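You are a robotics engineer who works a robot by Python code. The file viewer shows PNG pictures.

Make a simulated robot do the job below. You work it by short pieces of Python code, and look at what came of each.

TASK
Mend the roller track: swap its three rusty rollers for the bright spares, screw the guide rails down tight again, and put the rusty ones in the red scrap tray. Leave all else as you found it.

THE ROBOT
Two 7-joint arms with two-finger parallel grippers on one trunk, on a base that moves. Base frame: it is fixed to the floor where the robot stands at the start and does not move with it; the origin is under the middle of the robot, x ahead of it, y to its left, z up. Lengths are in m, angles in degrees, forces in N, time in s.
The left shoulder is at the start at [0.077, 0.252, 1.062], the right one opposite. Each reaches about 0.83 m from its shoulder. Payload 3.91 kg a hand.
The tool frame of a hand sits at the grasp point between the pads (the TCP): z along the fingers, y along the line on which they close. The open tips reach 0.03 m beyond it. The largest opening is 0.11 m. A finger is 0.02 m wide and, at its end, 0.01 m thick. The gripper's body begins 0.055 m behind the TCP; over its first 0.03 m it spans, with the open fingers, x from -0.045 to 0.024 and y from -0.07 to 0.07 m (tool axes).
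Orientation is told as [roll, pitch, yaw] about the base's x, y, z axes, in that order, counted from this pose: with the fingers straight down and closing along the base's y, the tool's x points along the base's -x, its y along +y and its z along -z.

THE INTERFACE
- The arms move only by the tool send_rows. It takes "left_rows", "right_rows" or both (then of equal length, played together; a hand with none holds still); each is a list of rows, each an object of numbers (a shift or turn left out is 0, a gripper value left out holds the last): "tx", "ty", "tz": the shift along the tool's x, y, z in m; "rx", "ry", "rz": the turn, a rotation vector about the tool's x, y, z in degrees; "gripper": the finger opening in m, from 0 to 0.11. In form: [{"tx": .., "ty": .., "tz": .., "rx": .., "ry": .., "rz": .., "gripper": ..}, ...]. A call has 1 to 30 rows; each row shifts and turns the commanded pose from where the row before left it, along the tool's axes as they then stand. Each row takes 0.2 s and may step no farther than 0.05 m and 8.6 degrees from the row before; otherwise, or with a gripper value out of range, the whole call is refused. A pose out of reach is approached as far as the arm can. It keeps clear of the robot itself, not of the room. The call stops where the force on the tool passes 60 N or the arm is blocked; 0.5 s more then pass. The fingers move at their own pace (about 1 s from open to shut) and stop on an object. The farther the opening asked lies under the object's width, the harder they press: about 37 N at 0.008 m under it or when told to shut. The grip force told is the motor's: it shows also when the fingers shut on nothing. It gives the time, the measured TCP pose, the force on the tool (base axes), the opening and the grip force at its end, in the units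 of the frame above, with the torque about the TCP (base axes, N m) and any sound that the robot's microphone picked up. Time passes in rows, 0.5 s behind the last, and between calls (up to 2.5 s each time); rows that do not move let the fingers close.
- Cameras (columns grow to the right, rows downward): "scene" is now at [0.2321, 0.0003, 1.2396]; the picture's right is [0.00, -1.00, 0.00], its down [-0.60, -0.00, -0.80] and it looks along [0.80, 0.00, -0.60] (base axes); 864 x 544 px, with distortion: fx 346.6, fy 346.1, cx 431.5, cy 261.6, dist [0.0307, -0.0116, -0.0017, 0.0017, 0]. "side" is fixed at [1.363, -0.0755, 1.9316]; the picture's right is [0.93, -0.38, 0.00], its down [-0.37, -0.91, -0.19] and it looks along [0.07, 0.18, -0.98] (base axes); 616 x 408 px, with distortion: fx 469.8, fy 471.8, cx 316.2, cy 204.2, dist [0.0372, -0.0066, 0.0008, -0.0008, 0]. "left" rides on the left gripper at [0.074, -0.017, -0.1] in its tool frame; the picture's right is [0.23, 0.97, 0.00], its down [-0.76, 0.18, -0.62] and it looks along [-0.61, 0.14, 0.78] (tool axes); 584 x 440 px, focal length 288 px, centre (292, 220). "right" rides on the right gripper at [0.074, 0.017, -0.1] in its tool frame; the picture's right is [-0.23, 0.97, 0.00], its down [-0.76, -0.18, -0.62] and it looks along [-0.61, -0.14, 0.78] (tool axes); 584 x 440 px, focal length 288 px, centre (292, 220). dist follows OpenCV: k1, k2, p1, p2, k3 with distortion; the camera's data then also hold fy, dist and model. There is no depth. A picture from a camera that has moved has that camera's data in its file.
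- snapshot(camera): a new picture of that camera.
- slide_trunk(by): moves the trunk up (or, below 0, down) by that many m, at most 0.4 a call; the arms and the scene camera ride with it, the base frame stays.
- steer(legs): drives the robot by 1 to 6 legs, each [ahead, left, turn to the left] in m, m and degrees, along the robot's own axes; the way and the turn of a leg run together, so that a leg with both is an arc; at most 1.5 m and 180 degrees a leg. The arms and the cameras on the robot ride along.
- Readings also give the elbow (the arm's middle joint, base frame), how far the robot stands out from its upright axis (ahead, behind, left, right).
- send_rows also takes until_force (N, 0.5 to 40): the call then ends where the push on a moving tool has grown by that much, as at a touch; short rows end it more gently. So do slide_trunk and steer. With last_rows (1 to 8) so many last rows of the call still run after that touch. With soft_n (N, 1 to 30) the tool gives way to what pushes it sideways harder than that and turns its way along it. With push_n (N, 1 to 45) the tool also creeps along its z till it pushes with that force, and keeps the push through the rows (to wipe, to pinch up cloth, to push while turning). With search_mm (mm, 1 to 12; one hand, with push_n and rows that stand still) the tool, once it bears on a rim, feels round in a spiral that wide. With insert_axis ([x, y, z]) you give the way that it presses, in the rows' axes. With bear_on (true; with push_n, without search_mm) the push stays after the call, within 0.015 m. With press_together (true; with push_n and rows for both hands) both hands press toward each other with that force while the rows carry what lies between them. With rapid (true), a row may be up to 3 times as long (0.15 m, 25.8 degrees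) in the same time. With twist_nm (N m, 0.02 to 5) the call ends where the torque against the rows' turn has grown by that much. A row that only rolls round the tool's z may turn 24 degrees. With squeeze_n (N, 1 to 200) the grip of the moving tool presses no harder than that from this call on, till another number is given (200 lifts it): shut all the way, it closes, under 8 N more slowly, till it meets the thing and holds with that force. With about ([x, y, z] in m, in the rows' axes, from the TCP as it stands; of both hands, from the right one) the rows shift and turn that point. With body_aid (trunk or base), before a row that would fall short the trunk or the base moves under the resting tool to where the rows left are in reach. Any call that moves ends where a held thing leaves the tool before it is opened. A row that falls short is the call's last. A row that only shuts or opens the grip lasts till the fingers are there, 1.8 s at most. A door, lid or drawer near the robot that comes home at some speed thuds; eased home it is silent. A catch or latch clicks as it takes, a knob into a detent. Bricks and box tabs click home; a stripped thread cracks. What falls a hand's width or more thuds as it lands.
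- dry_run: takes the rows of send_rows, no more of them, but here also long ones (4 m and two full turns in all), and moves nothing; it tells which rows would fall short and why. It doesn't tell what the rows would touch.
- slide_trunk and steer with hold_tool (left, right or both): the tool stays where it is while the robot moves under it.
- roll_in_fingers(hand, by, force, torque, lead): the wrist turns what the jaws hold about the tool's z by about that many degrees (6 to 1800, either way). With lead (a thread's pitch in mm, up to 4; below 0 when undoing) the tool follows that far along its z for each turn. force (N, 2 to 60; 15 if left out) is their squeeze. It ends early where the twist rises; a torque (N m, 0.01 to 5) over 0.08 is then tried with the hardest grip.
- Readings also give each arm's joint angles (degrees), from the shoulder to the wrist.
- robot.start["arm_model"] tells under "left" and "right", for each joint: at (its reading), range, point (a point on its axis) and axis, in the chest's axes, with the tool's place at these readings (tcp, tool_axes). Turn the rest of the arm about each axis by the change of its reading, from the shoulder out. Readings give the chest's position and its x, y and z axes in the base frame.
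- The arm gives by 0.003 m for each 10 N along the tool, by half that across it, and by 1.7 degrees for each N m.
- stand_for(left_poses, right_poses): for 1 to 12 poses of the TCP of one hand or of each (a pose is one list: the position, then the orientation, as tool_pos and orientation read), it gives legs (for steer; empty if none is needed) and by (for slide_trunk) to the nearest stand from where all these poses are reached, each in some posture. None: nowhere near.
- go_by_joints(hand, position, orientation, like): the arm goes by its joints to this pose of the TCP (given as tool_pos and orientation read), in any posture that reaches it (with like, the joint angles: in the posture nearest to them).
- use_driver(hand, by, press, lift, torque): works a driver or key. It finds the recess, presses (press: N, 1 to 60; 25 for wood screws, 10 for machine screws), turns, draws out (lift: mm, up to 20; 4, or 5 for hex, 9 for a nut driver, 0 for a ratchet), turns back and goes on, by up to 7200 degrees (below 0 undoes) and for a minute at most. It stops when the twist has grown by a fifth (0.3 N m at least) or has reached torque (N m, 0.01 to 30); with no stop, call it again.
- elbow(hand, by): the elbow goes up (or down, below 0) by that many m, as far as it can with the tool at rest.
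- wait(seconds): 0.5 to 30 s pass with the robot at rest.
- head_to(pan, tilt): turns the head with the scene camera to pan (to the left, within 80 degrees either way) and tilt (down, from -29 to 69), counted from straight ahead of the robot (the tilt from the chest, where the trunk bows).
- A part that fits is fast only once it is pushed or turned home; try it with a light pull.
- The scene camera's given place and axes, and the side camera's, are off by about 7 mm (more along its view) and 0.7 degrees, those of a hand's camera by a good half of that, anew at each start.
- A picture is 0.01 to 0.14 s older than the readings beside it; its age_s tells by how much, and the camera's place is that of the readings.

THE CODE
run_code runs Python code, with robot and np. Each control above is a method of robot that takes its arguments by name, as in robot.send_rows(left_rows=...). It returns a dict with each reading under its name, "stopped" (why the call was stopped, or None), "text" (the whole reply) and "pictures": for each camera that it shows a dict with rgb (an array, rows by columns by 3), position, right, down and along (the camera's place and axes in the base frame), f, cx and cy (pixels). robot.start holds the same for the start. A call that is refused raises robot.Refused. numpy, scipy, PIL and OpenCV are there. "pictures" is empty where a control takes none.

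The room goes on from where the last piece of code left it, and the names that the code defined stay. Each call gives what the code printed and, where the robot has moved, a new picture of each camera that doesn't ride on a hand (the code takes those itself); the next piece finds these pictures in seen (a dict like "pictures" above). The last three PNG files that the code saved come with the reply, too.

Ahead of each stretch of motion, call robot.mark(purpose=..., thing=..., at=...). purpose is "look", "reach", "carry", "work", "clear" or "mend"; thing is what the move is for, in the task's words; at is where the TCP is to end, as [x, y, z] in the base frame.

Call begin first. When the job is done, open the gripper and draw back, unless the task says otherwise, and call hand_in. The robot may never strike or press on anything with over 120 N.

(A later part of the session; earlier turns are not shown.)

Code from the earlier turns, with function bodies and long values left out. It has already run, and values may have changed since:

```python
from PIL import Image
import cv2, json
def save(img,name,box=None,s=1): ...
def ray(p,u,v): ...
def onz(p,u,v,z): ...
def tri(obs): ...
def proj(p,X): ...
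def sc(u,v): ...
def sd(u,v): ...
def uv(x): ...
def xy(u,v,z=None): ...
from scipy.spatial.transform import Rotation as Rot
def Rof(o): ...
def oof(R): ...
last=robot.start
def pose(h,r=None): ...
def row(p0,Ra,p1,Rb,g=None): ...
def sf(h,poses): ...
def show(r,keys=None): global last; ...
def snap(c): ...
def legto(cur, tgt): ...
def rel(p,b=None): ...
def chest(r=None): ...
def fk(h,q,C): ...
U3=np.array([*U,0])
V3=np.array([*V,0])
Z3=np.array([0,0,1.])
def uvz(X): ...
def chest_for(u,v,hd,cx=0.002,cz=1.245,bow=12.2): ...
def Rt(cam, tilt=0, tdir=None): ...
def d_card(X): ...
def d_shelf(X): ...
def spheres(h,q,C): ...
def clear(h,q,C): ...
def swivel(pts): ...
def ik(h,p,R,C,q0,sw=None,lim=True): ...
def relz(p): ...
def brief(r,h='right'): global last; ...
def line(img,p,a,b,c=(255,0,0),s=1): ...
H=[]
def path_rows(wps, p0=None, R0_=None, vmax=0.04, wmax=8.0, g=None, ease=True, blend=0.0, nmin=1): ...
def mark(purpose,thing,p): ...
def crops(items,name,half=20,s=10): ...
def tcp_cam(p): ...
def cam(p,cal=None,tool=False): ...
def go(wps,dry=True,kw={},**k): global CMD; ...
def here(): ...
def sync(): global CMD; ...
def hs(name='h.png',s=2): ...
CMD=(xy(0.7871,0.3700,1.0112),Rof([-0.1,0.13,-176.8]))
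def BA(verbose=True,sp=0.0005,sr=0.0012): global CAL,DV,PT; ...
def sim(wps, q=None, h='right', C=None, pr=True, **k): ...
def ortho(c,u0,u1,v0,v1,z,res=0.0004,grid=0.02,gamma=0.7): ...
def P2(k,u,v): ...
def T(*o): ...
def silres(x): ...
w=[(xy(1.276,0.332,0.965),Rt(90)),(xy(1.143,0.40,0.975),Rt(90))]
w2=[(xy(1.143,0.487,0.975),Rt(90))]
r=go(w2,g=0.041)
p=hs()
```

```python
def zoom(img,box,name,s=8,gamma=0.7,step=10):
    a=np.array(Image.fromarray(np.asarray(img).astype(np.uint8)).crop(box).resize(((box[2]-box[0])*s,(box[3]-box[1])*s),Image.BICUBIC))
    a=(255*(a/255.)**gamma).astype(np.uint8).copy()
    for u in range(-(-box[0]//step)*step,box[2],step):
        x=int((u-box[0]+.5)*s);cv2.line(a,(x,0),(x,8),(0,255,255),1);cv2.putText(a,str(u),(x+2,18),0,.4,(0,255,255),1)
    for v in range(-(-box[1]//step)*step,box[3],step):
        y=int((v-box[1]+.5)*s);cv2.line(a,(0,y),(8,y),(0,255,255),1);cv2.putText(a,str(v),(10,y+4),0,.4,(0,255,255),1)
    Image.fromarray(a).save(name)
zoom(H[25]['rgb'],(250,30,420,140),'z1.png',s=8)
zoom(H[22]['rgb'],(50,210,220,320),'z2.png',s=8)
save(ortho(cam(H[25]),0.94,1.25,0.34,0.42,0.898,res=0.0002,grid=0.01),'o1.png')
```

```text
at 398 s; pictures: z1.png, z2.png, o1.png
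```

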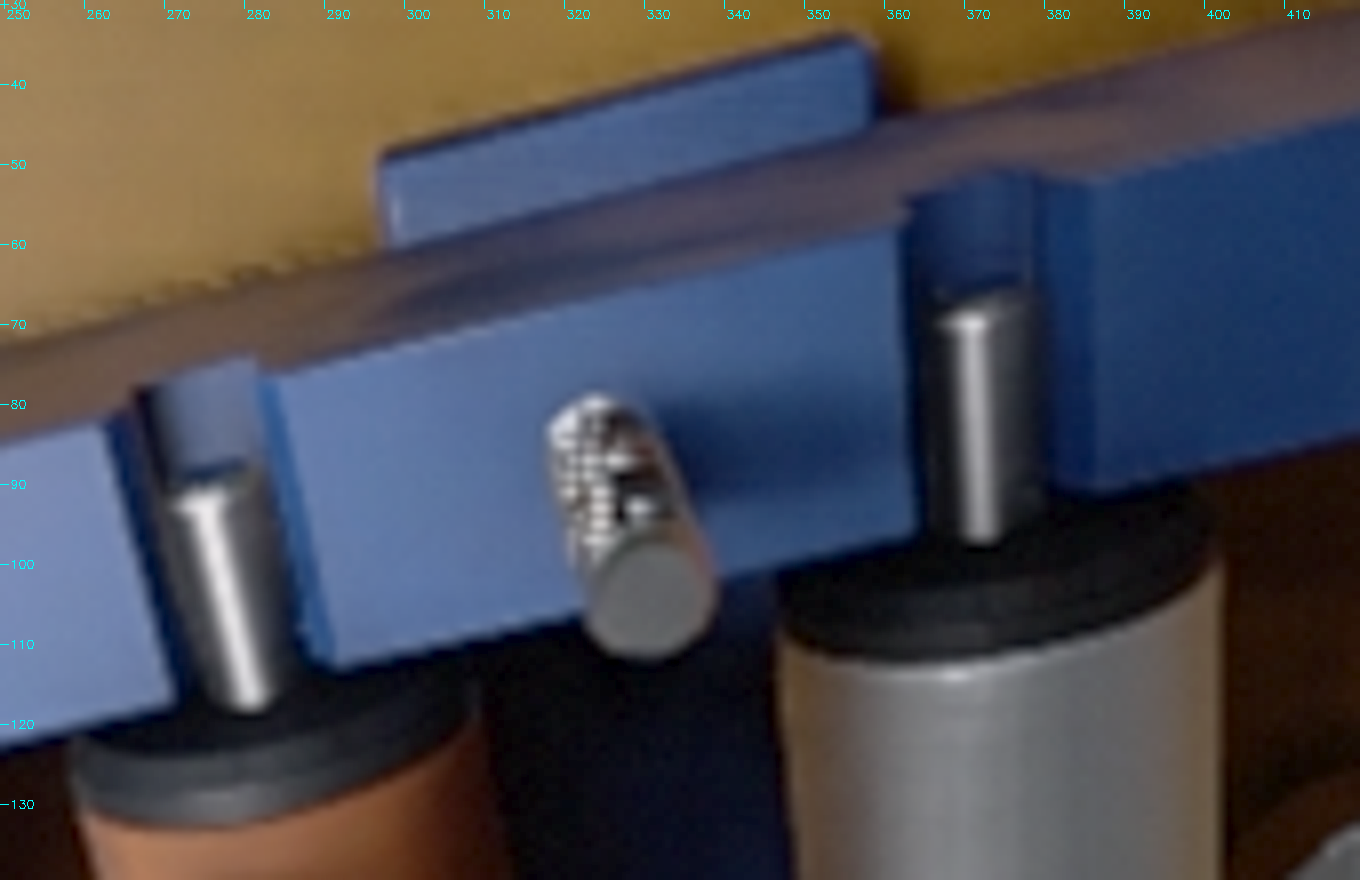

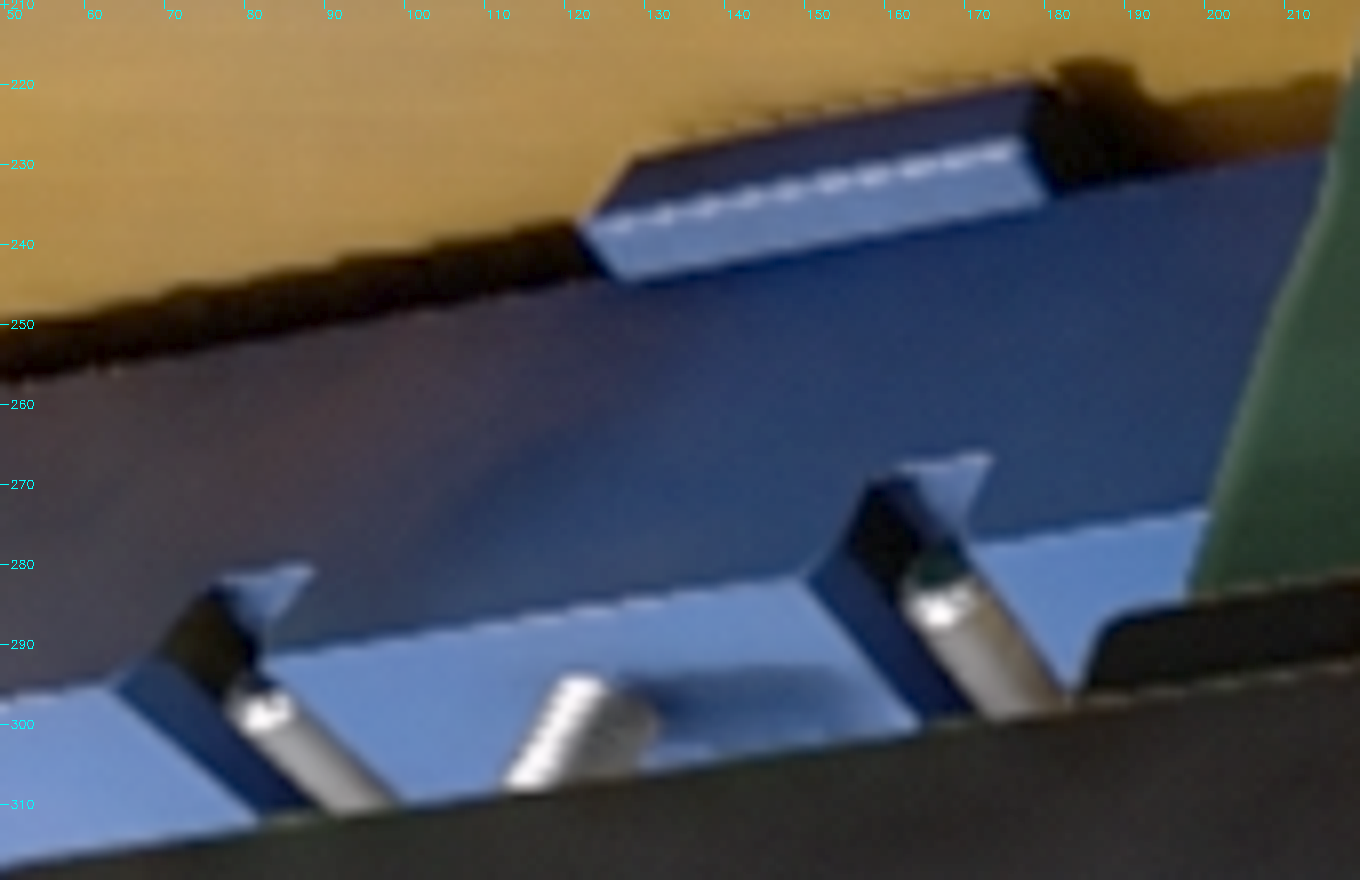

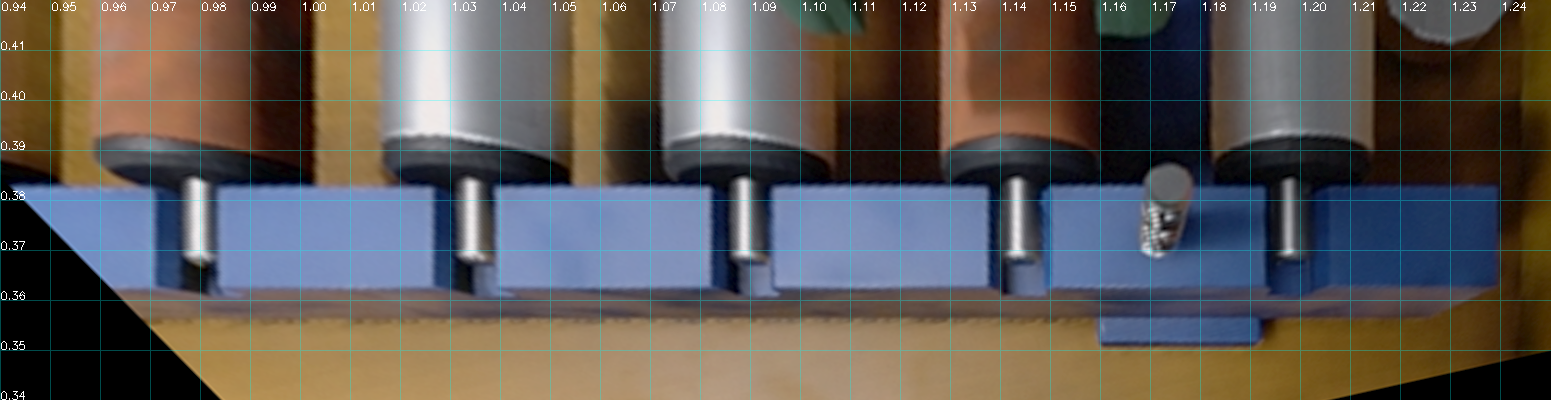

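```python
def onv(c,u,v,V0):
    o,d=ray(c,u,v);t=(V0-uvz(o)[0][1])/(d@V3);return uvz(o+t*d)[0]
c=cam(H[22])
for n,(u,v) in {'9 botL':(157.8,269.6),'9 botR':(173.5,266.2),'9 chamfL':(154,277),'9 topL':(149.8,281.7),'9 topR':(171,277.6),'8 botL':(75.5,283),'8 botR':(89,280.2),'8 topL':(63.5,295.2),'8 topR':(82.5,291.3),'frame bottom':(100,247.3)}.items(): print(n,onv(c,u,v,0.3626))
print('topL9',tri([(c,149.8,281.7),(cam(H[25]),361.7,57.8)]),uvz(tri([(c,149.8,281.7),(cam(H[25]),361.7,57.8)])[0]))
print('botR9',uvz(tri([(c,173.5,266.2),(cam(H[25]),378.2,50.8)])[0]))
print('topL8',uvz(tri([(c,63.5,295.2),(cam(H[25]),262.3,82.2)])[0]),'botR8',uvz(tri([(c,89,280.2),(cam(H[25]),281.2,74.2)])[0]))
print('stud top',uvz(tri([(cam(H[18]),252.2,121.3),(cam(H[25]),330.3,104.3)])[0]))
c=cam(H[25]);print('pin dia',np.linalg.norm(onz(c,365.8,80,0.894)-onz(c,379.6,77,0.894)))
print('cap top near',uv(onz(c,281,128.2,0.909)),uv(onz(c,373,107.6,0.909)),'frame inner',uv(onz(c,330,103.3,0.898)),uv(onz(c,240,125.6,.898)),uv(onz(c,400,86.8,.898)))
c=cam(H[26]);zoom(H[26]['rgb'],(280,225,450,285),'z1.png',s=8)
print('far cap top',uv(onz(c,312,263,0.909)),'far frame inner',uv(onz(c,420,239.6,0.898)),'far rail top in',uv(onz(c,420,261,0.920)),'far frame end',uv(onz(c,430,238,0.898)),uv(onz(c,441.5,259,0.920)))
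print('rail hole',uvz(tri([P2(25,926.5,448.5),P2(26,956,266)])[0]),uv(onz(*P2(25,926.5,448.5),0.871)),uv(onz(*P2(26,956,266),0.871)),'rail end',uv(onz(*P2(26,906,419),0.871)),uv(onz(*P2(26,955,411),0.871)))
zoom(H[26]['rgb'],(455,110,505,155),'z2.png',s=12)
```

```text
9 botL [1.1948 0.3626 0.8923]
9 botR [1.2042 0.3626 0.8916]
9 chamfL [1.1947 0.3626 0.8976]
9 topL [1.1935 0.3626 0.9007]
9 topR [1.2058 0.3626 0.9001]
8 botL [1.1412 0.3626 0.8922]
8 botR [1.15   0.3626 0.8917]
8 topL [1.1391 0.3626 0.9006]
8 topR [1.151  0.3626 0.8999]
frame bottom [1.1392 0.3626 0.8614]
topL9 (array([1.6488, 0.1973, 0.9002]), [0.0004, 0.0004]) [[1.1929 0.3626 0.9002]]
botR9 [[1.2036 0.3629 0.891 ]]
topL8 [[1.1382 0.3627 0.9001]] botR8 [[1.1488 0.3628 0.8909]]
stud top [[1.1709 0.373  0.9306]]
pin dia 0.007767249937366834
cap top near [1.1429 0.3866] [1.1955 0.3865] frame inner [1.1732 0.3824] [1.1174 0.3834] [1.2132 0.3821]
far cap top [1.1416 0.5894] far frame inner [1.2306 0.5932] far rail top in [1.2232 0.5934] far frame end [1.2384 0.5932] [1.2388 0.5947]
rail hole [[1.2788 0.5247 0.8677]] [1.2776 0.5217] [1.2762 0.5227] rail end [1.2669 0.5903] [1.2868 0.5904]
at 398 s; pictures: z1.png, z2.png
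```

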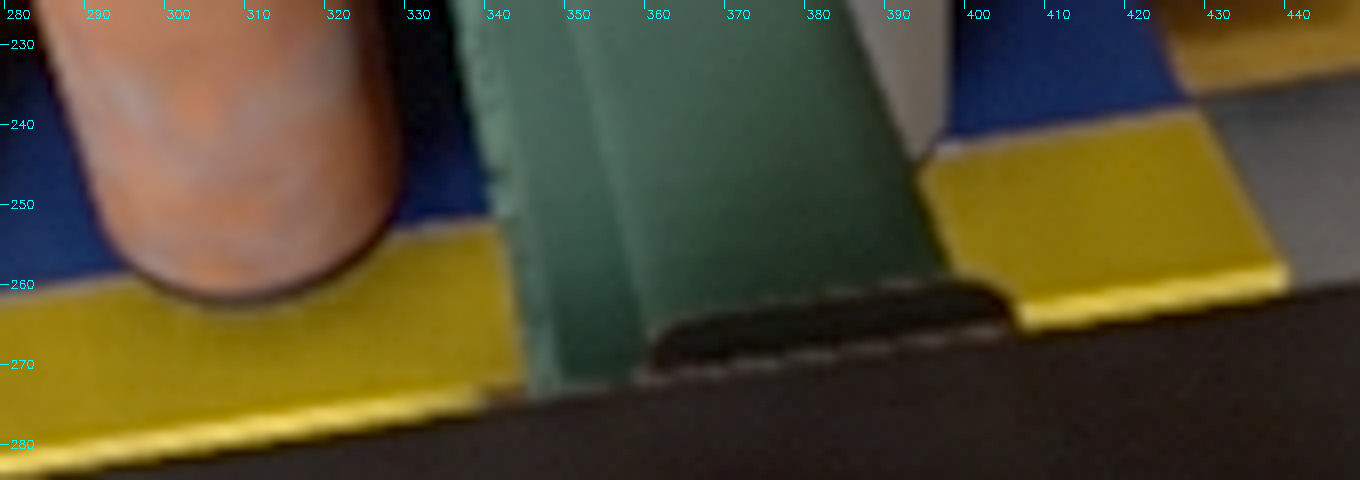

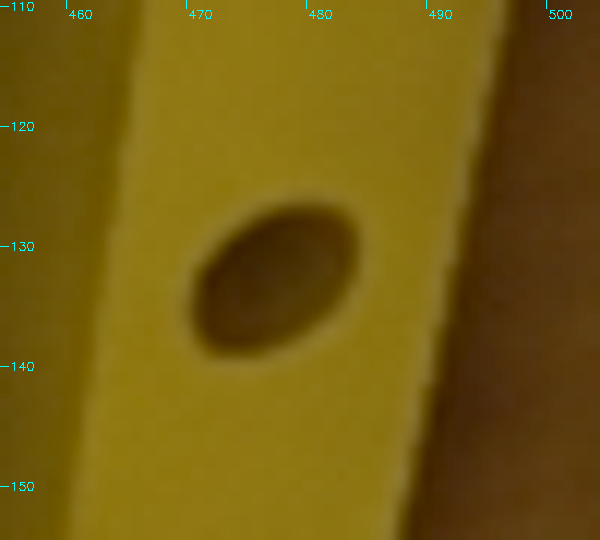

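```python
RU={3:0.8685,5:0.9785,8:1.1433}
r=go([(xy(RU[8]-0.0005,0.487,0.913),Rt(90))],vmax=0.02,g=0.042,kw=dict(until_force=8))
r=robot.send_rows(right_rows=[dict(gripper=0.0),{},{}]);brief(r);p=hs()
```

```text
t 401.2 stop None | uvz [1.146  0.4862 0.9128] o [0.3, 0.2, -66.8] F [1.3, 0.5, 0.0] M [0.0, 0.04, -0.01] w 0.0412 0.0
   q [  45.2  104.   -93.6   61.   -39.2   50.  -140.9] sw -30 clr [0.083 0.145 0.091]
   >> right joints allow a turn about the tool's z of: [350.0, -30.0]
   >> stops so far: 1
t 402.2 stop None | uvz [1.1444 0.4873 0.9129] o [0.3, 0.2, -66.8] F [-0.7, -1.7, 0.2] M [0.01, 0.01, 0.02] w 0.0308 36.7
   q [  45.2  104.   -93.7   60.7  -39.    50.1 -141.1] sw -30 clr [0.084 0.145 0.09 ]
   >> right joints allow a turn about the tool's z of: [350.0, -30.0]
   >> stops so far: 1
H 27 [1.1439 0.4872 0.9123] [  0.26   0.27 -66.84]
at 402 s; pictures: scene, side, h.png
```

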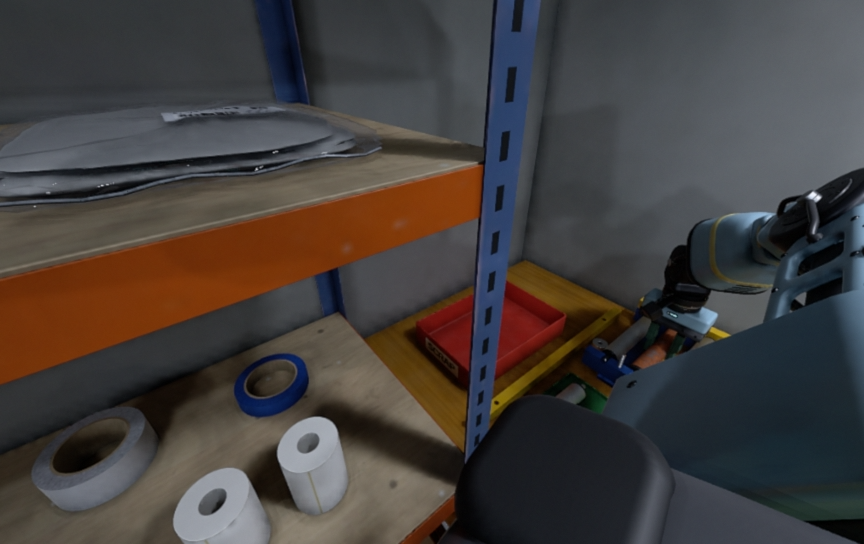

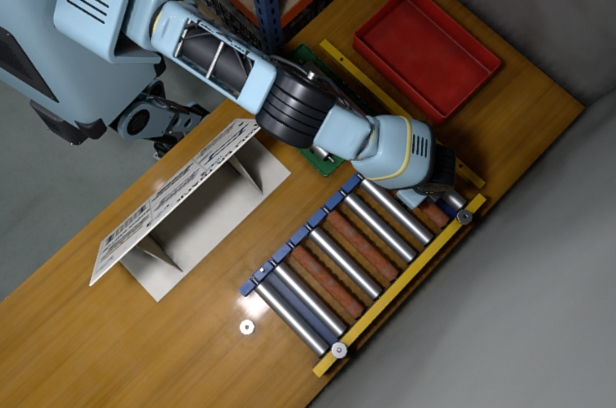

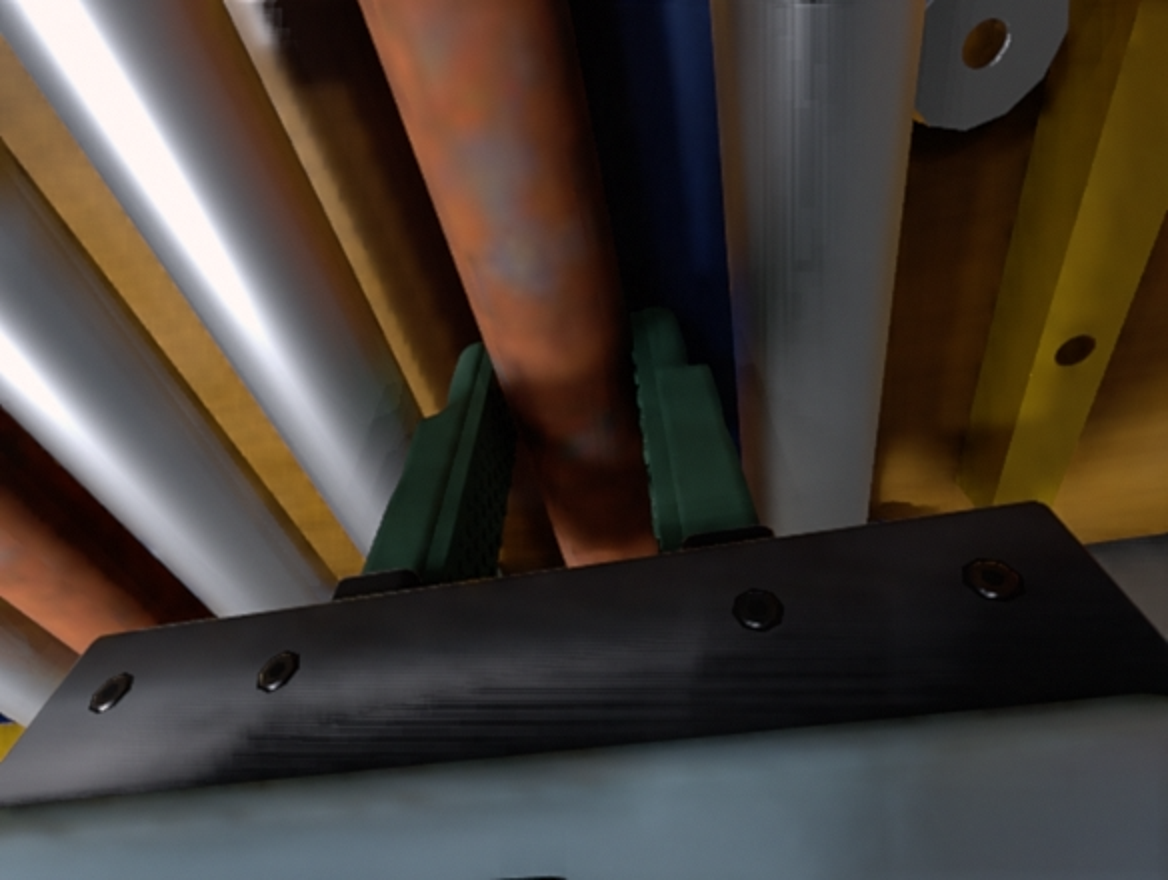

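```python
def Rtilt(deg): # raises the -V end
    return Rot.from_rotvec(np.cross(-V3,Z3)*np.radians(deg)).as_matrix()
print(Rtilt(10)@(-V3))
def about(base,piv,deg,dv=0,dz=0,du=0,ax=0):
    Q=Rtilt(deg);return (piv+Q@(base[0]-piv)+dv*V3+dz*Z3+du*U3+ax*(Q@V3),Q@base[1])
def fu(r):
    F=np.array(r['right_ft_force']);M=np.array(r['right_moment']);return 'F(u,v,z)',np.round([F@U3,F@V3,F[2]],1),'M(u,v,z)',np.round([M@U3,M@V3,M[2]],2)
G=(CMD[0].copy(),CMD[1].copy());piv=xy(1.1428,0.600,0.895)
mark('work','rusty roller',xy(1.143,0.465,0.927))
r=go([about(G,piv,0.3,-0.0015),about(G,piv,3,-0.002)],vmax=0.002,wmax=1.0,ease=False,kw=dict(until_force=8));print(fu(r))
if not r['stopped']:
    r=go([about(G,piv,5.6,-0.002)],vmax=0.002,wmax=1.0,ease=False,kw=dict(until_force=8));print(fu(r))
p=hs()
```

```text
[-0.3848  0.9065  0.1736]
t 403.3 stop None | uvz [1.1435 0.4877 0.9183] o [0.2, 2.5, -66.9] F [2.4, -3.5, -2.7] M [-0.14, -0.09, -0.1] w 0.0308 37.2
   q [  45.9  103.6  -93.9   58.6  -37.3   53.7 -142.9] sw -31 clr [0.082 0.145 0.082]
   >> right joints allow a turn about the tool's z of: [350.0, -30.0]
   >> stops so far: 1
('F(u,v,z)', array([ 0.8,  4.2, -2.7]), 'M(u,v,z)', array([-0.16,  0.03, -0.1 ]))
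t 404.6 stop None | uvz [1.1446 0.4877 0.9234] o [0.1, 5.5, -66.9] F [-0.3, 0.2, -3.4] M [-0.02, 0.02, -0.03] w 0.0308 37.5
   q [  47.1  102.2  -94.6   54.1  -34.3   58.9 -146. ] sw -31 clr [0.077 0.145 0.072]
   >> right joints allow a turn about the tool's z of: [350.0, -30.0]
   >> stops so far: 1
('F(u,v,z)', array([-0.2, -0.3, -3.4]), 'M(u,v,z)', array([-0.01, -0.03, -0.03]))
H 28 [1.1451 0.4882 0.9242] [  0.01   5.7  -66.93]
at 405 s; pictures: scene, side, h.png
```

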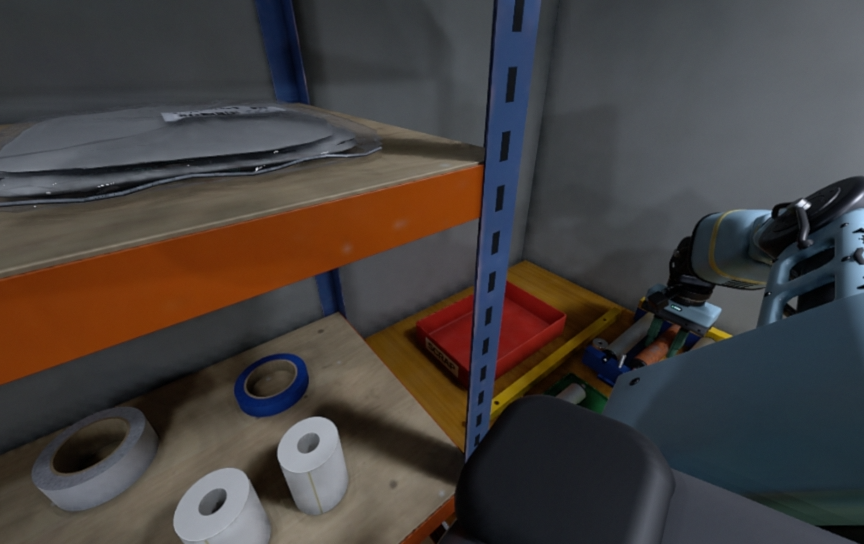

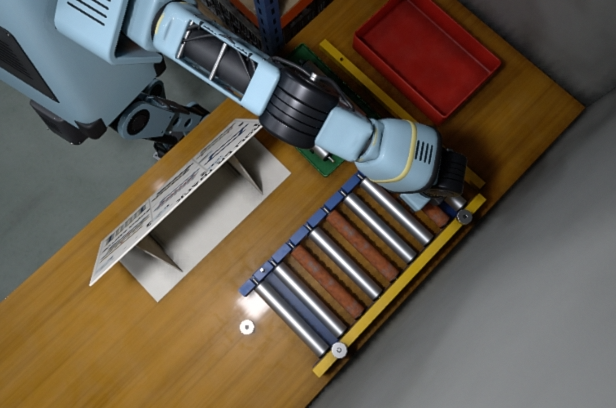

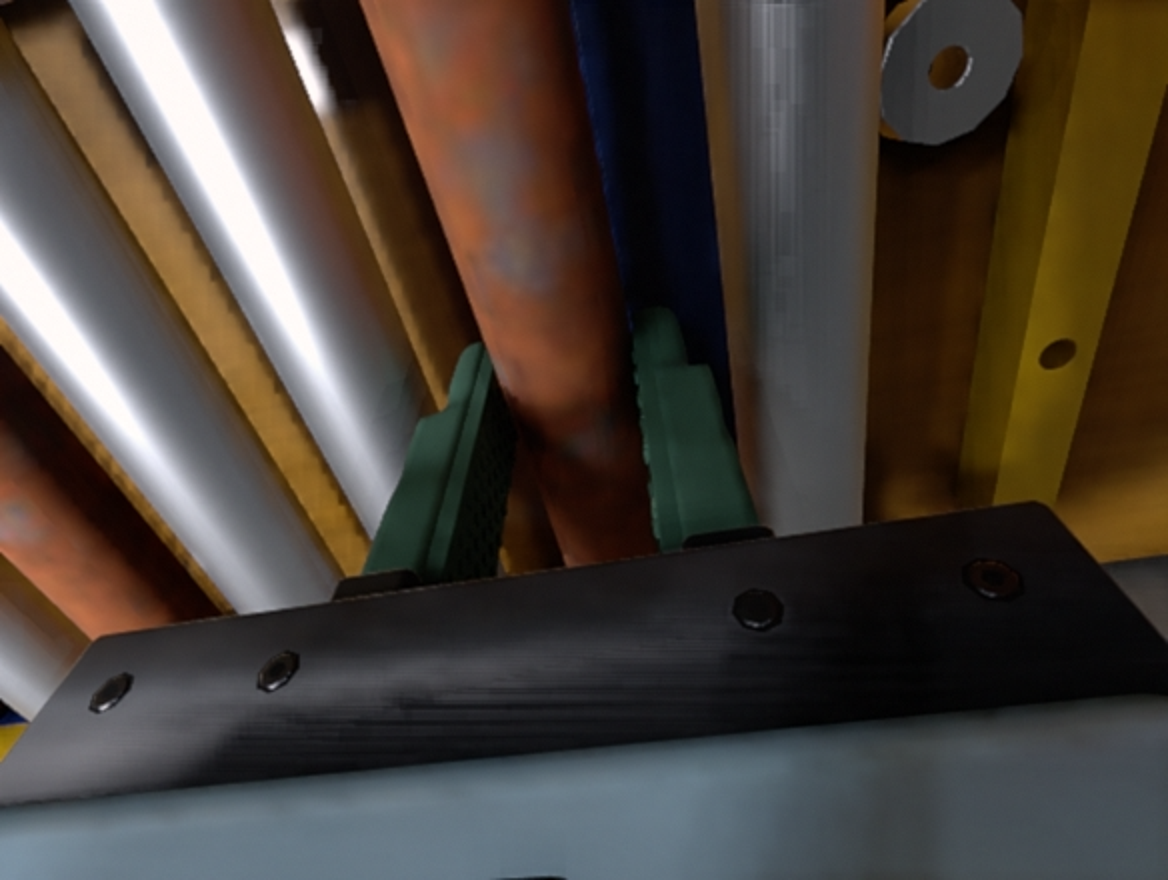

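```python
r=go([about(G,piv,5.7,-0.002,ax=-0.020)],vmax=0.004,ease=False,kw=dict(until_force=8));print(fu(r));p=hs()
```

```text
t 406.0 stop None | uvz [1.144  0.4661 0.9258] o [0.0, 5.9, -66.9] F [-0.9, -0.2, -1.1] M [0.08, 0.03, 0.02] w 0.0308 37.2
   q [  45.9  105.7  -92.7   62.5  -36.8   55.5 -142.1] sw -32 clr [0.09  0.146 0.092]
   >> right joints allow a turn about the tool's z of: [350.0, -30.0]
   >> stops so far: 1
('F(u,v,z)', array([-0.9, -0.2, -1.1]), 'M(u,v,z)', array([0.09, 0.  , 0.02]))
H 29 [1.145  0.4682 0.9251] [  0.02   5.85 -66.95]
at 406 s; pictures: scene, side, h.png
```

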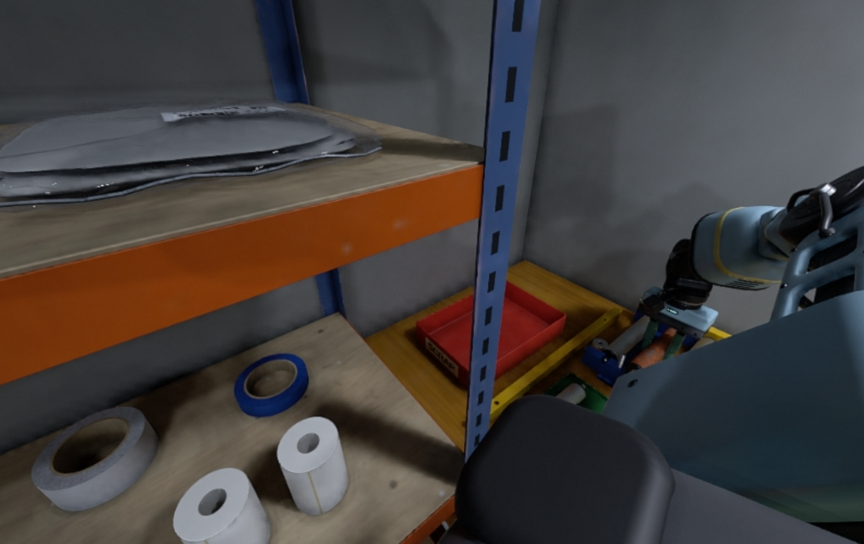

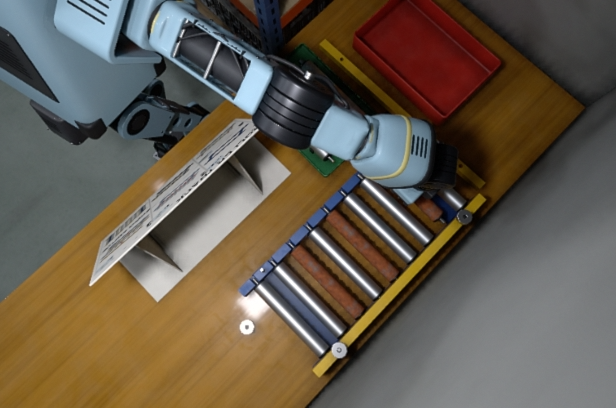

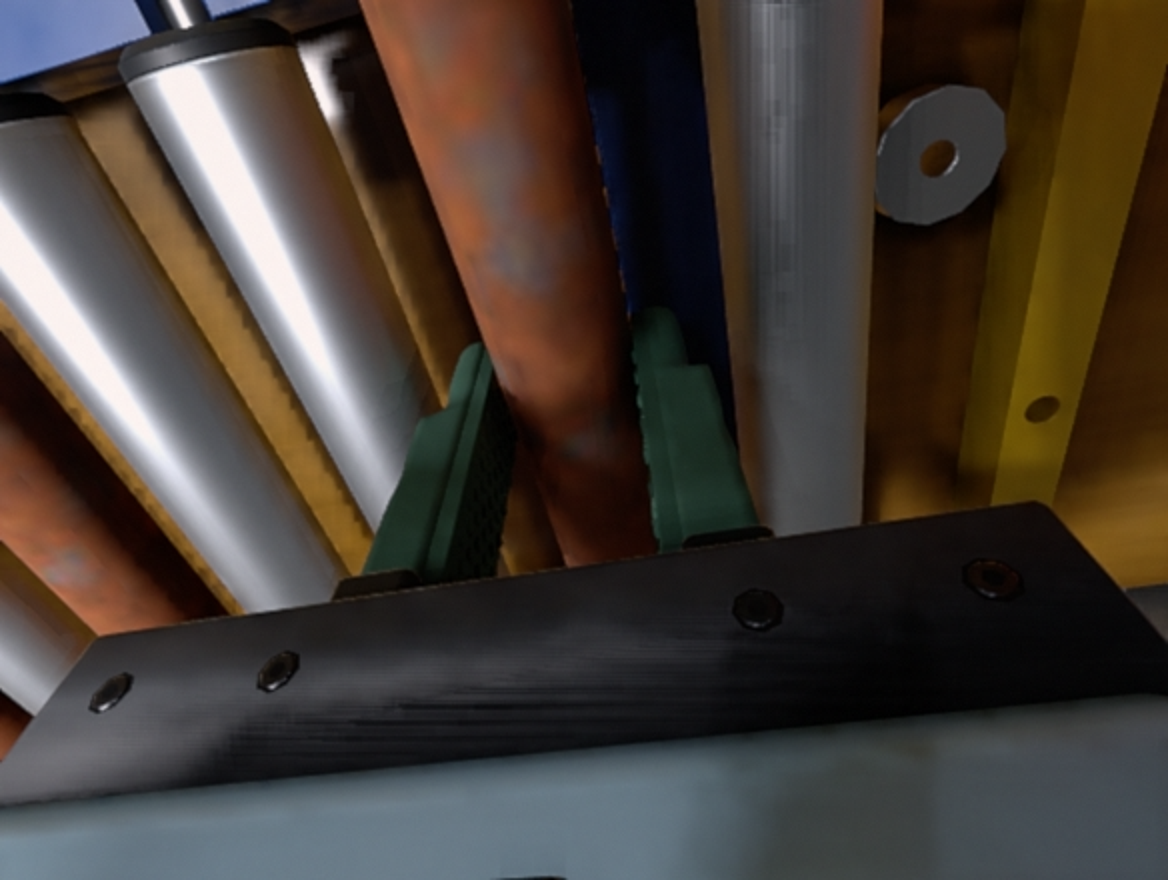

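```python
up=about(G,piv,5.7,-0.002,ax=-0.022,dz=0.06)
w1=[up,(xy(1.19,0.465,1.0),Rt(90))]
for uu in(1.45,1.43):
    w2=[(xy(uu-0.02,0.285,0.985),Rt(90)),(xy(uu,0.272,0.96),Rt(90)),(xy(uu,0.272,0.895),Rt(90)),(xy(uu,0.272,0.97),Rt(90)),(xy(1.20,0.185,0.97),Rt(90)),(xy(1.20,0.185,0.89),Rt(90))]
    sim(w1+w2);print()
```

```text
sim [1.143 0.465 0.986] [  44.  113.  -86.   67.  -40.   61. -139.] sw -36 clr [0.118 0.146 0.094] worst [0.096 0.146 0.092] margin 31
  sim [1.19  0.465 1.   ] [  38.  112.  -74.   68.  -49.   59. -129.] sw -41 clr [0.12  0.146 0.113] worst [0.096 0.146 0.092] margin 31
  sim [1.43  0.285 0.985] [  53.   69.  -27.   61. -112.   96.  -95.] sw -111 clr [0.058 0.106 0.293] worst [0.038 0.106 0.092] margin 19
  sim [1.45  0.272 0.96 ] [  57.   64.  -29.   55. -116.   94.  -97.] sw -115 clr [0.073 0.092 0.306] worst [0.038 0.092 0.092] margin 19
  sim [1.45  0.272 0.895] [  54.   59.  -30.   49. -117.   86. -100.] sw -113 clr [0.077 0.086 0.306] worst [0.038 0.086 0.092] margin 19
  sim [1.45  0.272 0.97 ] [  58.   64.  -29.   56. -116.   95.  -96.] sw -115 clr [0.074 0.093 0.306] worst [0.038 0.086 0.092] margin 19
  sim [1.2   0.185 0.97 ] [ 23. 122. -55. 126. -83.  39. -64.] sw -40 clr [0.117 0.088 0.323] worst [0.033 0.086 0.092] margin 18
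  sim [1.2   0.185 0.89 ] [ 16. 110. -55. 120. -97.  36. -54.] sw -41 clr [0.088 0.088 0.303] worst [0.033 0.086 0.092] margin 18

  sim [1.143 0.465 0.986] [  44.  113.  -86.   67.  -40.   61. -139.] sw -36 clr [0.118 0.146 0.094] worst [0.096 0.146 0.092] margin 31
  sim [1.19  0.465 1.   ] [  38.  112.  -74.   68.  -49.   59. -129.] sw -41 clr [0.12  0.146 0.113] worst [0.096 0.146 0.092] margin 31
  sim [1.41  0.285 0.985] [  46.   73.  -25.   67. -107.   94.  -92.] sw -106 clr [0.043 0.12  0.288] worst [0.037 0.12  0.092] margin 21
  sim [1.43  0.272 0.96 ] [  50.   68.  -27.   63. -111.   93.  -93.] sw -110 clr [0.054 0.107 0.303] worst [0.037 0.107 0.092] margin 21
  sim [1.43  0.272 0.895] [  47.   63.  -28.   57. -113.   85.  -96.] sw -108 clr [0.056 0.101 0.306] worst [0.037 0.101 0.092] margin 21
  sim [1.43  0.272 0.97 ] [  51.   68.  -27.   63. -111.   94.  -93.] sw -110 clr [0.055 0.107 0.303] worst [0.037 0.101 0.092] margin 21
  sim [1.2   0.185 0.97 ] [ 23. 122. -55. 126. -82.  39. -64.] sw -40 clr [0.117 0.088 0.324] worst [0.032 0.088 0.092] margin 18
  sim [1.2   0.185 0.89 ] [ 16. 110. -55. 120. -97.  36. -54.] sw -41 clr [0.089 0.088 0.303] worst [0.032 0.088 0.092] margin 18
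at 406 s; pictures: none, as the robot has not moved
```

```python
for mid in [(1.17,0.33,1.03),(1.17,0.28,1.05),(1.22,0.30,1.06)]:
  for uu in(1.44,):
    w2=[(xy(*mid),Rt(90)),(xy(uu-0.04,0.272,1.0),Rt(90,6,0)),(xy(uu,0.272,0.96),Rt(90,8,0)),(xy(uu,0.272,0.89),Rt(90,8,0)),(xy(uu,0.272,0.97),Rt(90,8,0)),(xy(1.20,0.185,0.97),Rt(90)),(xy(1.20,0.185,0.89),Rt(90))]
    sim([up]+w2);print()
```

```text
sim [1.143 0.465 0.986] [  44.  113.  -86.   67.  -40.   61. -139.] sw -36 clr [0.118 0.146 0.094] worst [0.096 0.146 0.092] margin 31
  sim [1.17 0.33 1.03] [  31.  130.  -70.  106.  -52.   45. -110.] sw -34 clr [0.152 0.146 0.248] worst [0.096 0.146 0.092] margin 17
  sim [1.4   0.272 1.   ] [-17. 108.  -1.  79. -66.  58. -90.] sw -55 clr [0.127 0.123 0.296] worst [0.096 0.123 0.092] margin 17
  sim [1.44  0.272 0.96 ] [-42. 113.  14.  68. -57.  51. -96.] sw -47 clr [0.135 0.097 0.305] worst [0.096 0.097 0.092] margin 17
  sim [1.44  0.272 0.89 ] [ -61.  115.   22.   62.  -49.   43. -101.] sw -39 clr [0.13  0.083 0.306] worst [0.096 0.083 0.092] margin 5
  sim [1.44  0.272 0.97 ] [-40. 113.  14.  68. -58.  52. -95.] sw -48 clr [0.136 0.099 0.305] worst [0.096 0.083 0.092] margin 5
  sim [1.2   0.185 0.97 ] [ 12. 126. -51. 126. -77.  31. -67.] sw -31 clr [0.132 0.088 0.344] worst [0.096 0.083 0.092] margin 5
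  sim [1.2   0.185 0.89 ] [  0. 115. -46. 120. -95.  28. -53.] sw -31 clr [0.103 0.088 0.32 ] worst [0.096 0.083 0.092] margin 5

  sim [1.143 0.465 0.986] [  44.  113.  -86.   67.  -40.   61. -139.] sw -36 clr [0.118 0.146 0.094] worst [0.096 0.146 0.092] margin 31
  sim [1.17 0.28 1.05] [  29.  136.  -65.  116.  -53.   42. -103.] sw -32 clr [0.123 0.146 0.298] worst [0.096 0.146 0.092] margin 11
  sim [1.4   0.272 1.   ] [-18. 112.  -6.  79. -60.  54. -92.] sw -49 clr [0.139 0.116 0.299] worst [0.096 0.116 0.092] margin 11
  sim [1.44  0.272 0.96 ] [-41. 115.  11.  68. -53.  49. -97.] sw -43 clr [0.14  0.094 0.306] worst [0.096 0.094 0.092] margin 11
  sim [1.44  0.272 0.89 ] [ -60.  117.   19.   62.  -46.   42. -102.] sw -36 clr [0.134 0.081 0.306] worst [0.096 0.081 0.092] margin 6
  sim [1.44  0.272 0.97 ] [-39. 114.  10.  68. -54.  50. -97.] sw -45 clr [0.14  0.095 0.306] worst [0.096 0.081 0.092] margin 6
  sim [1.2   0.185 0.97 ] [  7. 129. -49. 126. -73.  27. -69.] sw -26 clr [0.134 0.088 0.358] worst [0.096 0.081 0.092] margin 6
  sim [1.2   0.185 0.89 ] [-11. 120. -41. 120. -92.  20. -52.] sw -22 clr [0.117 0.088 0.341] worst [0.096 0.081 0.092] margin 6

  sim [1.143 0.465 0.986] [  44.  113.  -86.   67.  -40.   61. -139.] sw -36 clr [0.118 0.146 0.094] worst [0.096 0.146 0.092] margin 31
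  sim [1.22 0.3  1.06] [  28.  130.  -58.  105.  -53.   51. -101.] sw -38 clr [0.177 0.146 0.278] worst [0.096 0.146 0.092] margin 17
  sim [1.4   0.272 1.   ] [-17. 109.  -2.  79. -65.  57. -90.] sw -54 clr [0.131 0.121 0.296] worst [0.096 0.121 0.092] margin 17
  sim [1.44  0.272 0.96 ] [-42. 113.  14.  68. -56.  50. -96.] sw -46 clr [0.136 0.096 0.306] worst [0.096 0.096 0.092] margin 17
  sim [1.44  0.272 0.89 ] [ -60.  116.   21.   62.  -48.   43. -101.] sw -38 clr [0.131 0.082 0.306] worst [0.096 0.082 0.092] margin 6
  sim [1.44  0.272 0.97 ] [-40. 113.  13.  68. -57.  51. -96.] sw -47 clr [0.137 0.098 0.305] worst [0.096 0.082 0.092] margin 6
  sim [1.2   0.185 0.97 ] [ 11. 127. -50. 126. -76.  30. -67.] sw -30 clr [0.133 0.088 0.347] worst [0.096 0.082 0.092] margin 6
  sim [1.2   0.185 0.89 ] [ -2. 116. -45. 120. -94.  27. -53.] sw -30 clr [0.105 0.088 0.324] worst [0.096 0.082 0.092] margin 6
at 406 s; pictures: none, as the robot has not moved
```

```python
RT=Rt(90,9,0)
w=[up,(xy(1.17,0.33,1.03),Rt(90)),(xy(1.41,0.272,1.0),Rt(90,7,0)),(xy(1.45,0.272,0.955),RT)]
mark('carry','rusty roller',xy(1.45,0.272,0.888))
r=go(w,blend=0.7);print(fu(r));p=hs()
```

```text
t 410.0 stop None | uvz [1.4522 0.2709 0.9552] o [9.1, 0.1, -66.9] F [-0.4, 0.4, -2.2] M [0.01, 0.01, -0.01] w 0.0308 36.8
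   q [-39.7 116.2   8.8  66.9 -49.3  47.2 -99.1] sw -41 clr [0.141 0.085 0.307]
   >> right joints allow a turn about the tool's z of: [320.0, -80.0]
   >> stops so far: 1
('F(u,v,z)', array([-0.2, -0.5, -2.2]), 'M(u,v,z)', array([ 0.01, -0.01, -0.01]))
H 30 [1.452  0.2735 0.9544] [  9.18   0.22 -66.93]
at 410 s; pictures: scene, side, h.png
```

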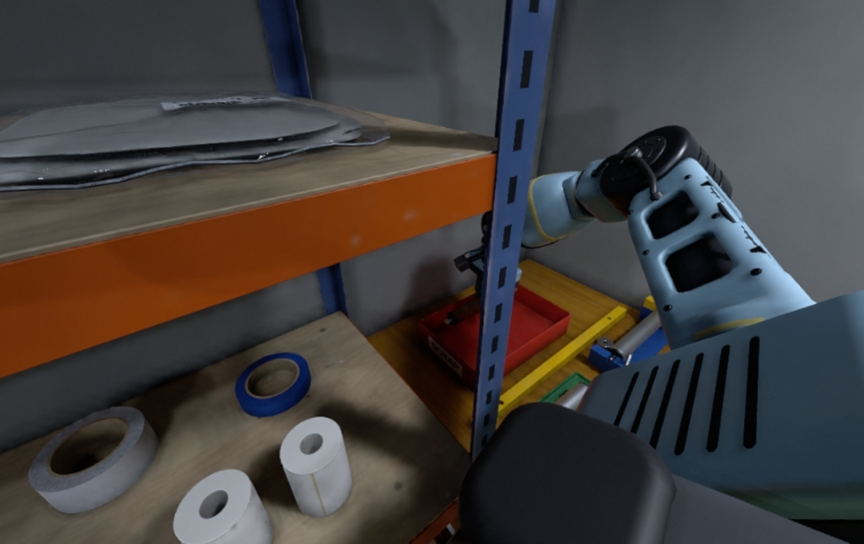

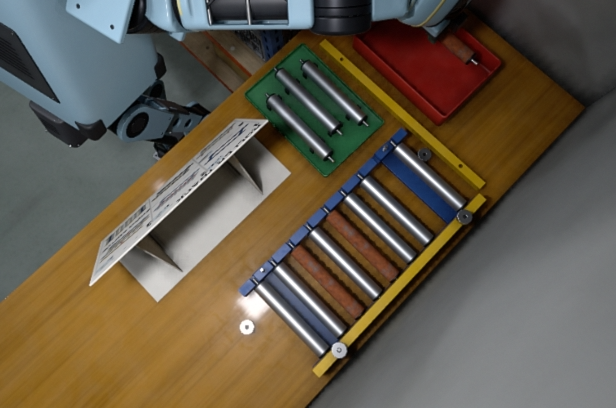

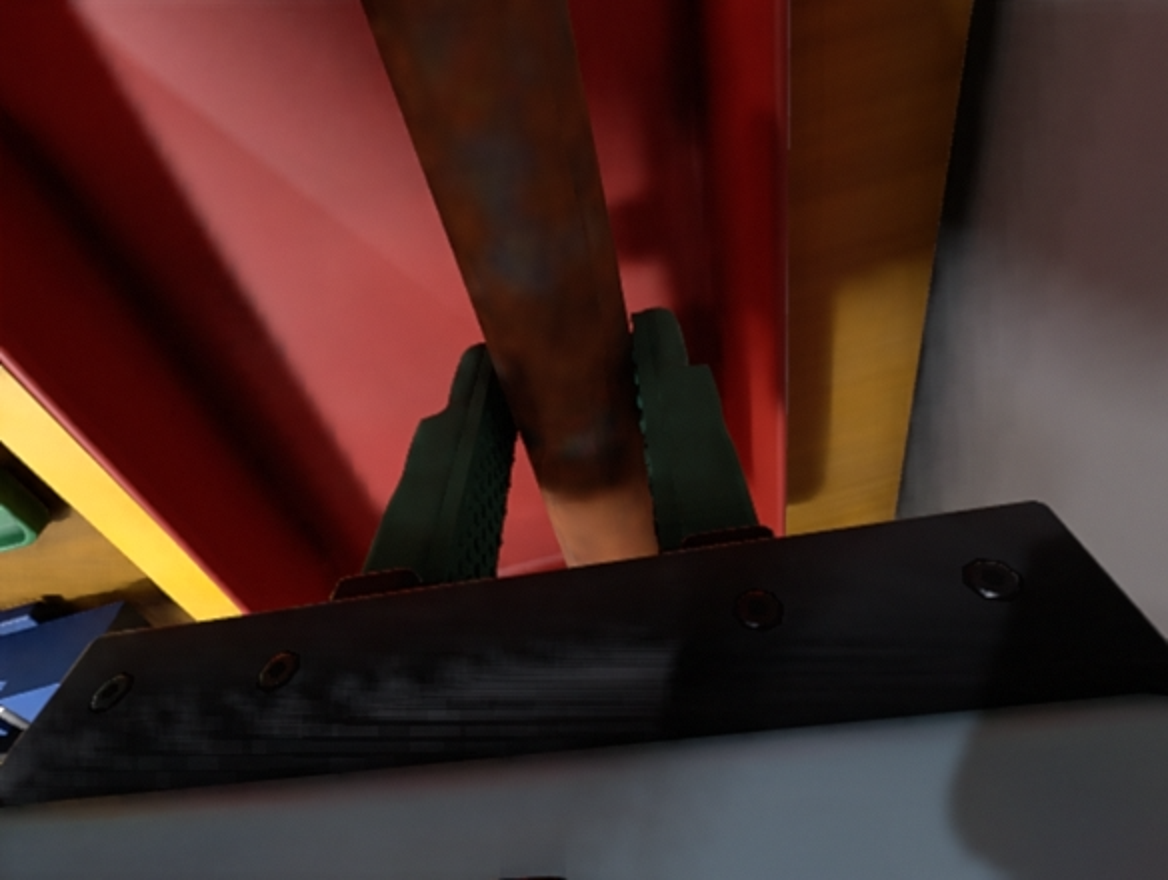

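```python
print(last['chest position'],last['trunk travel left (down, up)'])
r=go([(xy(1.452,0.272,0.897),RT)],vmax=0.025)
r=go([(xy(1.452,0.272,0.880),RT)],vmax=0.003,ease=False,dry=False,kw=dict(until_force=2.5));print(fu(r))
mark('clear','rusty roller',xy(1.452,0.272,0.96))
r=robot.send_rows(right_rows=[dict(gripper=0.042)]);brief(r);p=hs()
```

```text
[1.1129, 0.6779, 1.2371] [-0.493, 0.021]
t 411.7 stop None | uvz [1.4541 0.271  0.8971] o [9.1, 0.1, -66.9] F [-0.3, 0.0, -2.1] M [0.0, 0.02, -0.02] w 0.0308 37.4
   q [ -55.   117.4   16.1   61.7  -44.    41.8 -103. ] sw -36 clr [0.136 0.075 0.307]
   >> right joints allow a turn about the tool's z of: [320.0, -70.0]
   >> stops so far: 1
t 413.2 stop stopped in row 5 (right hand): the force on the tool changed by as much as was asked; the commanded pose now lies on the row's line, as far along as the tool got | uvz [1.4544 0.2714 0.8899] o [9.1, 0.1, -66.9] F [-0.5, 1.5, -2.5] M [0.01, 0.03, -0.02] w 0.0308 37.0
   q [ -56.8  117.6   17.    60.9  -43.3   41.3 -103.6] sw -35 clr [0.136 0.073 0.306]
   >> right joints allow a turn about the tool's z of: [320.0, -70.0]
   >> stops so far: 1
   >> stopped in row 5 (right hand): the force on the tool changed by as much as was asked; the commanded pose now lies on the row's line, as far along as the tool got
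   synced [1.4537 0.2726 0.8877] [  9.1    0.21 -67.02]
('F(u,v,z)', array([ 0.1, -1.6, -2.5]), 'M(u,v,z)', array([ 0.02, -0.02, -0.02]))
t 413.7 stop None | uvz [1.4544 0.2714 0.89  ] o [9.1, 0.2, -66.9] F [0.2, 0.5, -0.3] M [0.0, 0.0, 0.03] w 0.0418 0.1
   q [ -57.   117.6   17.2   60.7  -43.2   41.3 -103.7] sw -35 clr [0.136 0.073 0.306]
   >> right joints allow a turn about the tool's z of: [320.0, -70.0]
   >> stops so far: 1
H 31 [1.4536 0.2727 0.8877] [  9.11   0.22 -67.03]
at 414 s; pictures: scene, side, h.png
```

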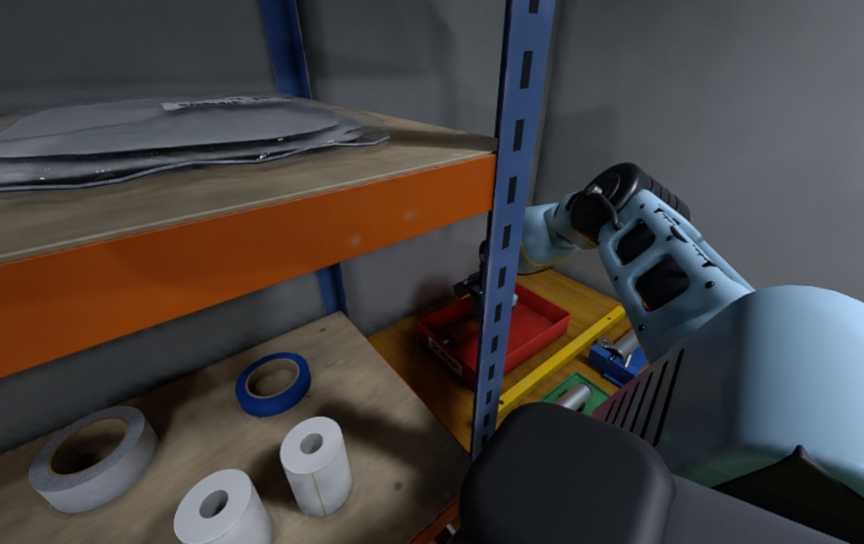

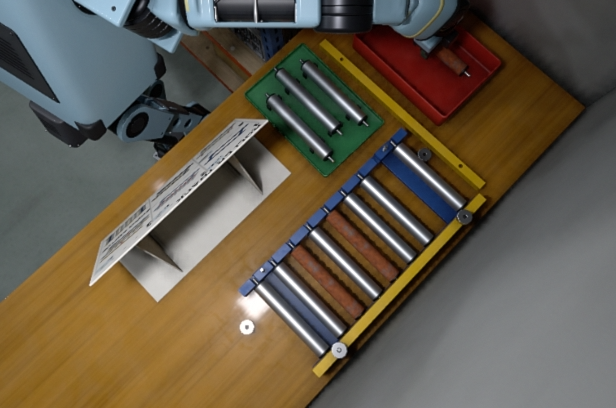

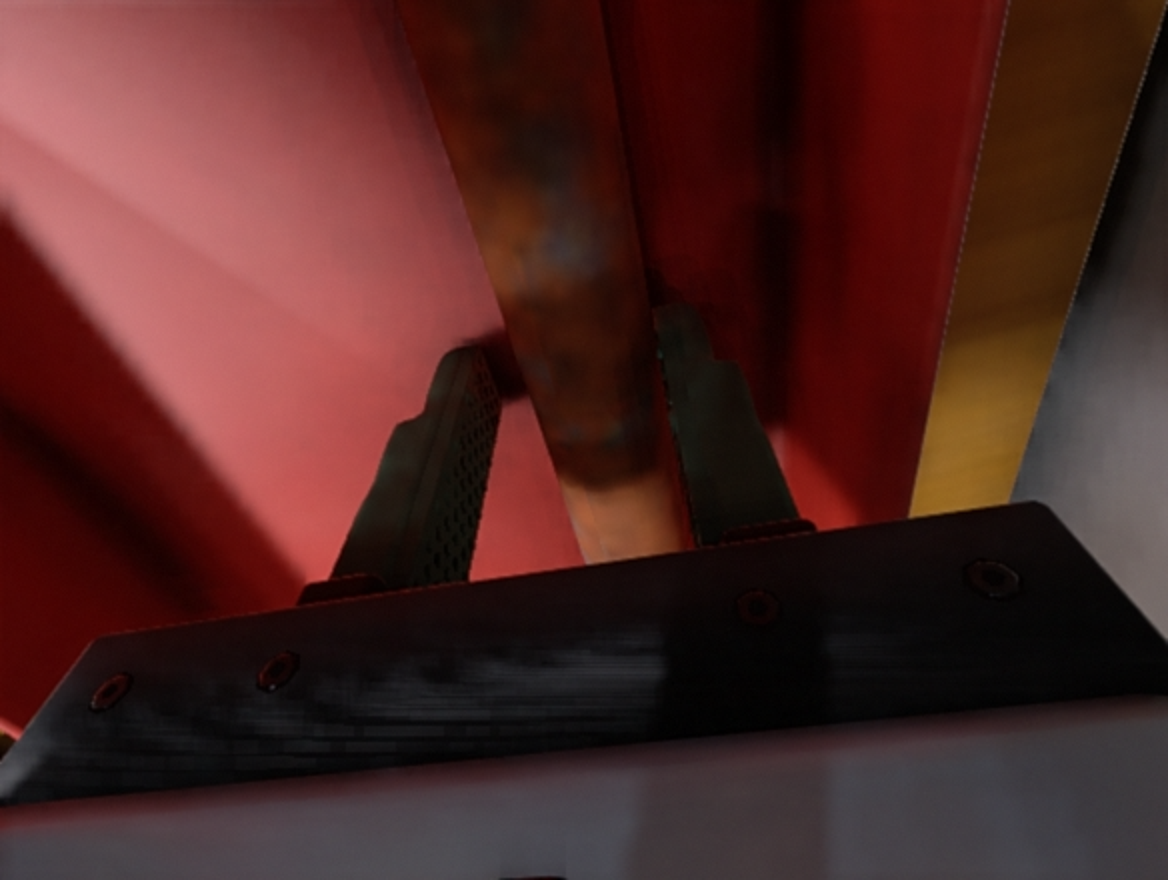

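```python
w=[(xy(1.443,0.272,0.965),RT),(xy(1.197,0.183,0.975),Rt(90))]
sim(w)
mark('reach','spare roller',xy(1.197,0.183,0.89))
r=go(w,blend=0.6,g=0.044);p=hs()
save(ortho(cam(p),1.04,1.30,0.08,0.36,0.872,res=0.0003,grid=0.01),'o1.png')
```

```text
sim [1.443 0.272 0.965] [-34. 115.   5.  70. -52.  48. -97.] sw -43 clr [0.14  0.091 0.306] worst [0.136 0.076 0.306] margin 13
  sim [1.197 0.183 0.975] [  7. 134. -50. 128. -67.  24. -74.] sw -22 clr [0.13  0.086 0.368] worst [0.13  0.076 0.306] margin 13
t 416.3 stop None | uvz [1.1939 0.1821 0.979 ] o [0.1, 0.0, -66.8] F [0.1, -0.5, -0.1] M [0.0, 0.07, -0.01] w 0.044 0.1
   q [  8.  134.2 -50.7 128.4 -66.8  23.8 -74.3] sw -22 clr [0.128 0.084 0.37 ]
   >> right joints allow a turn about the tool's z of: [310.0, -100.0]
   >> stops so far: 1
H 32 [1.1941 0.1819 0.9787] [  0.12   0.07 -66.78]
at 416 s; pictures: scene, side, h.png, o1.png
```

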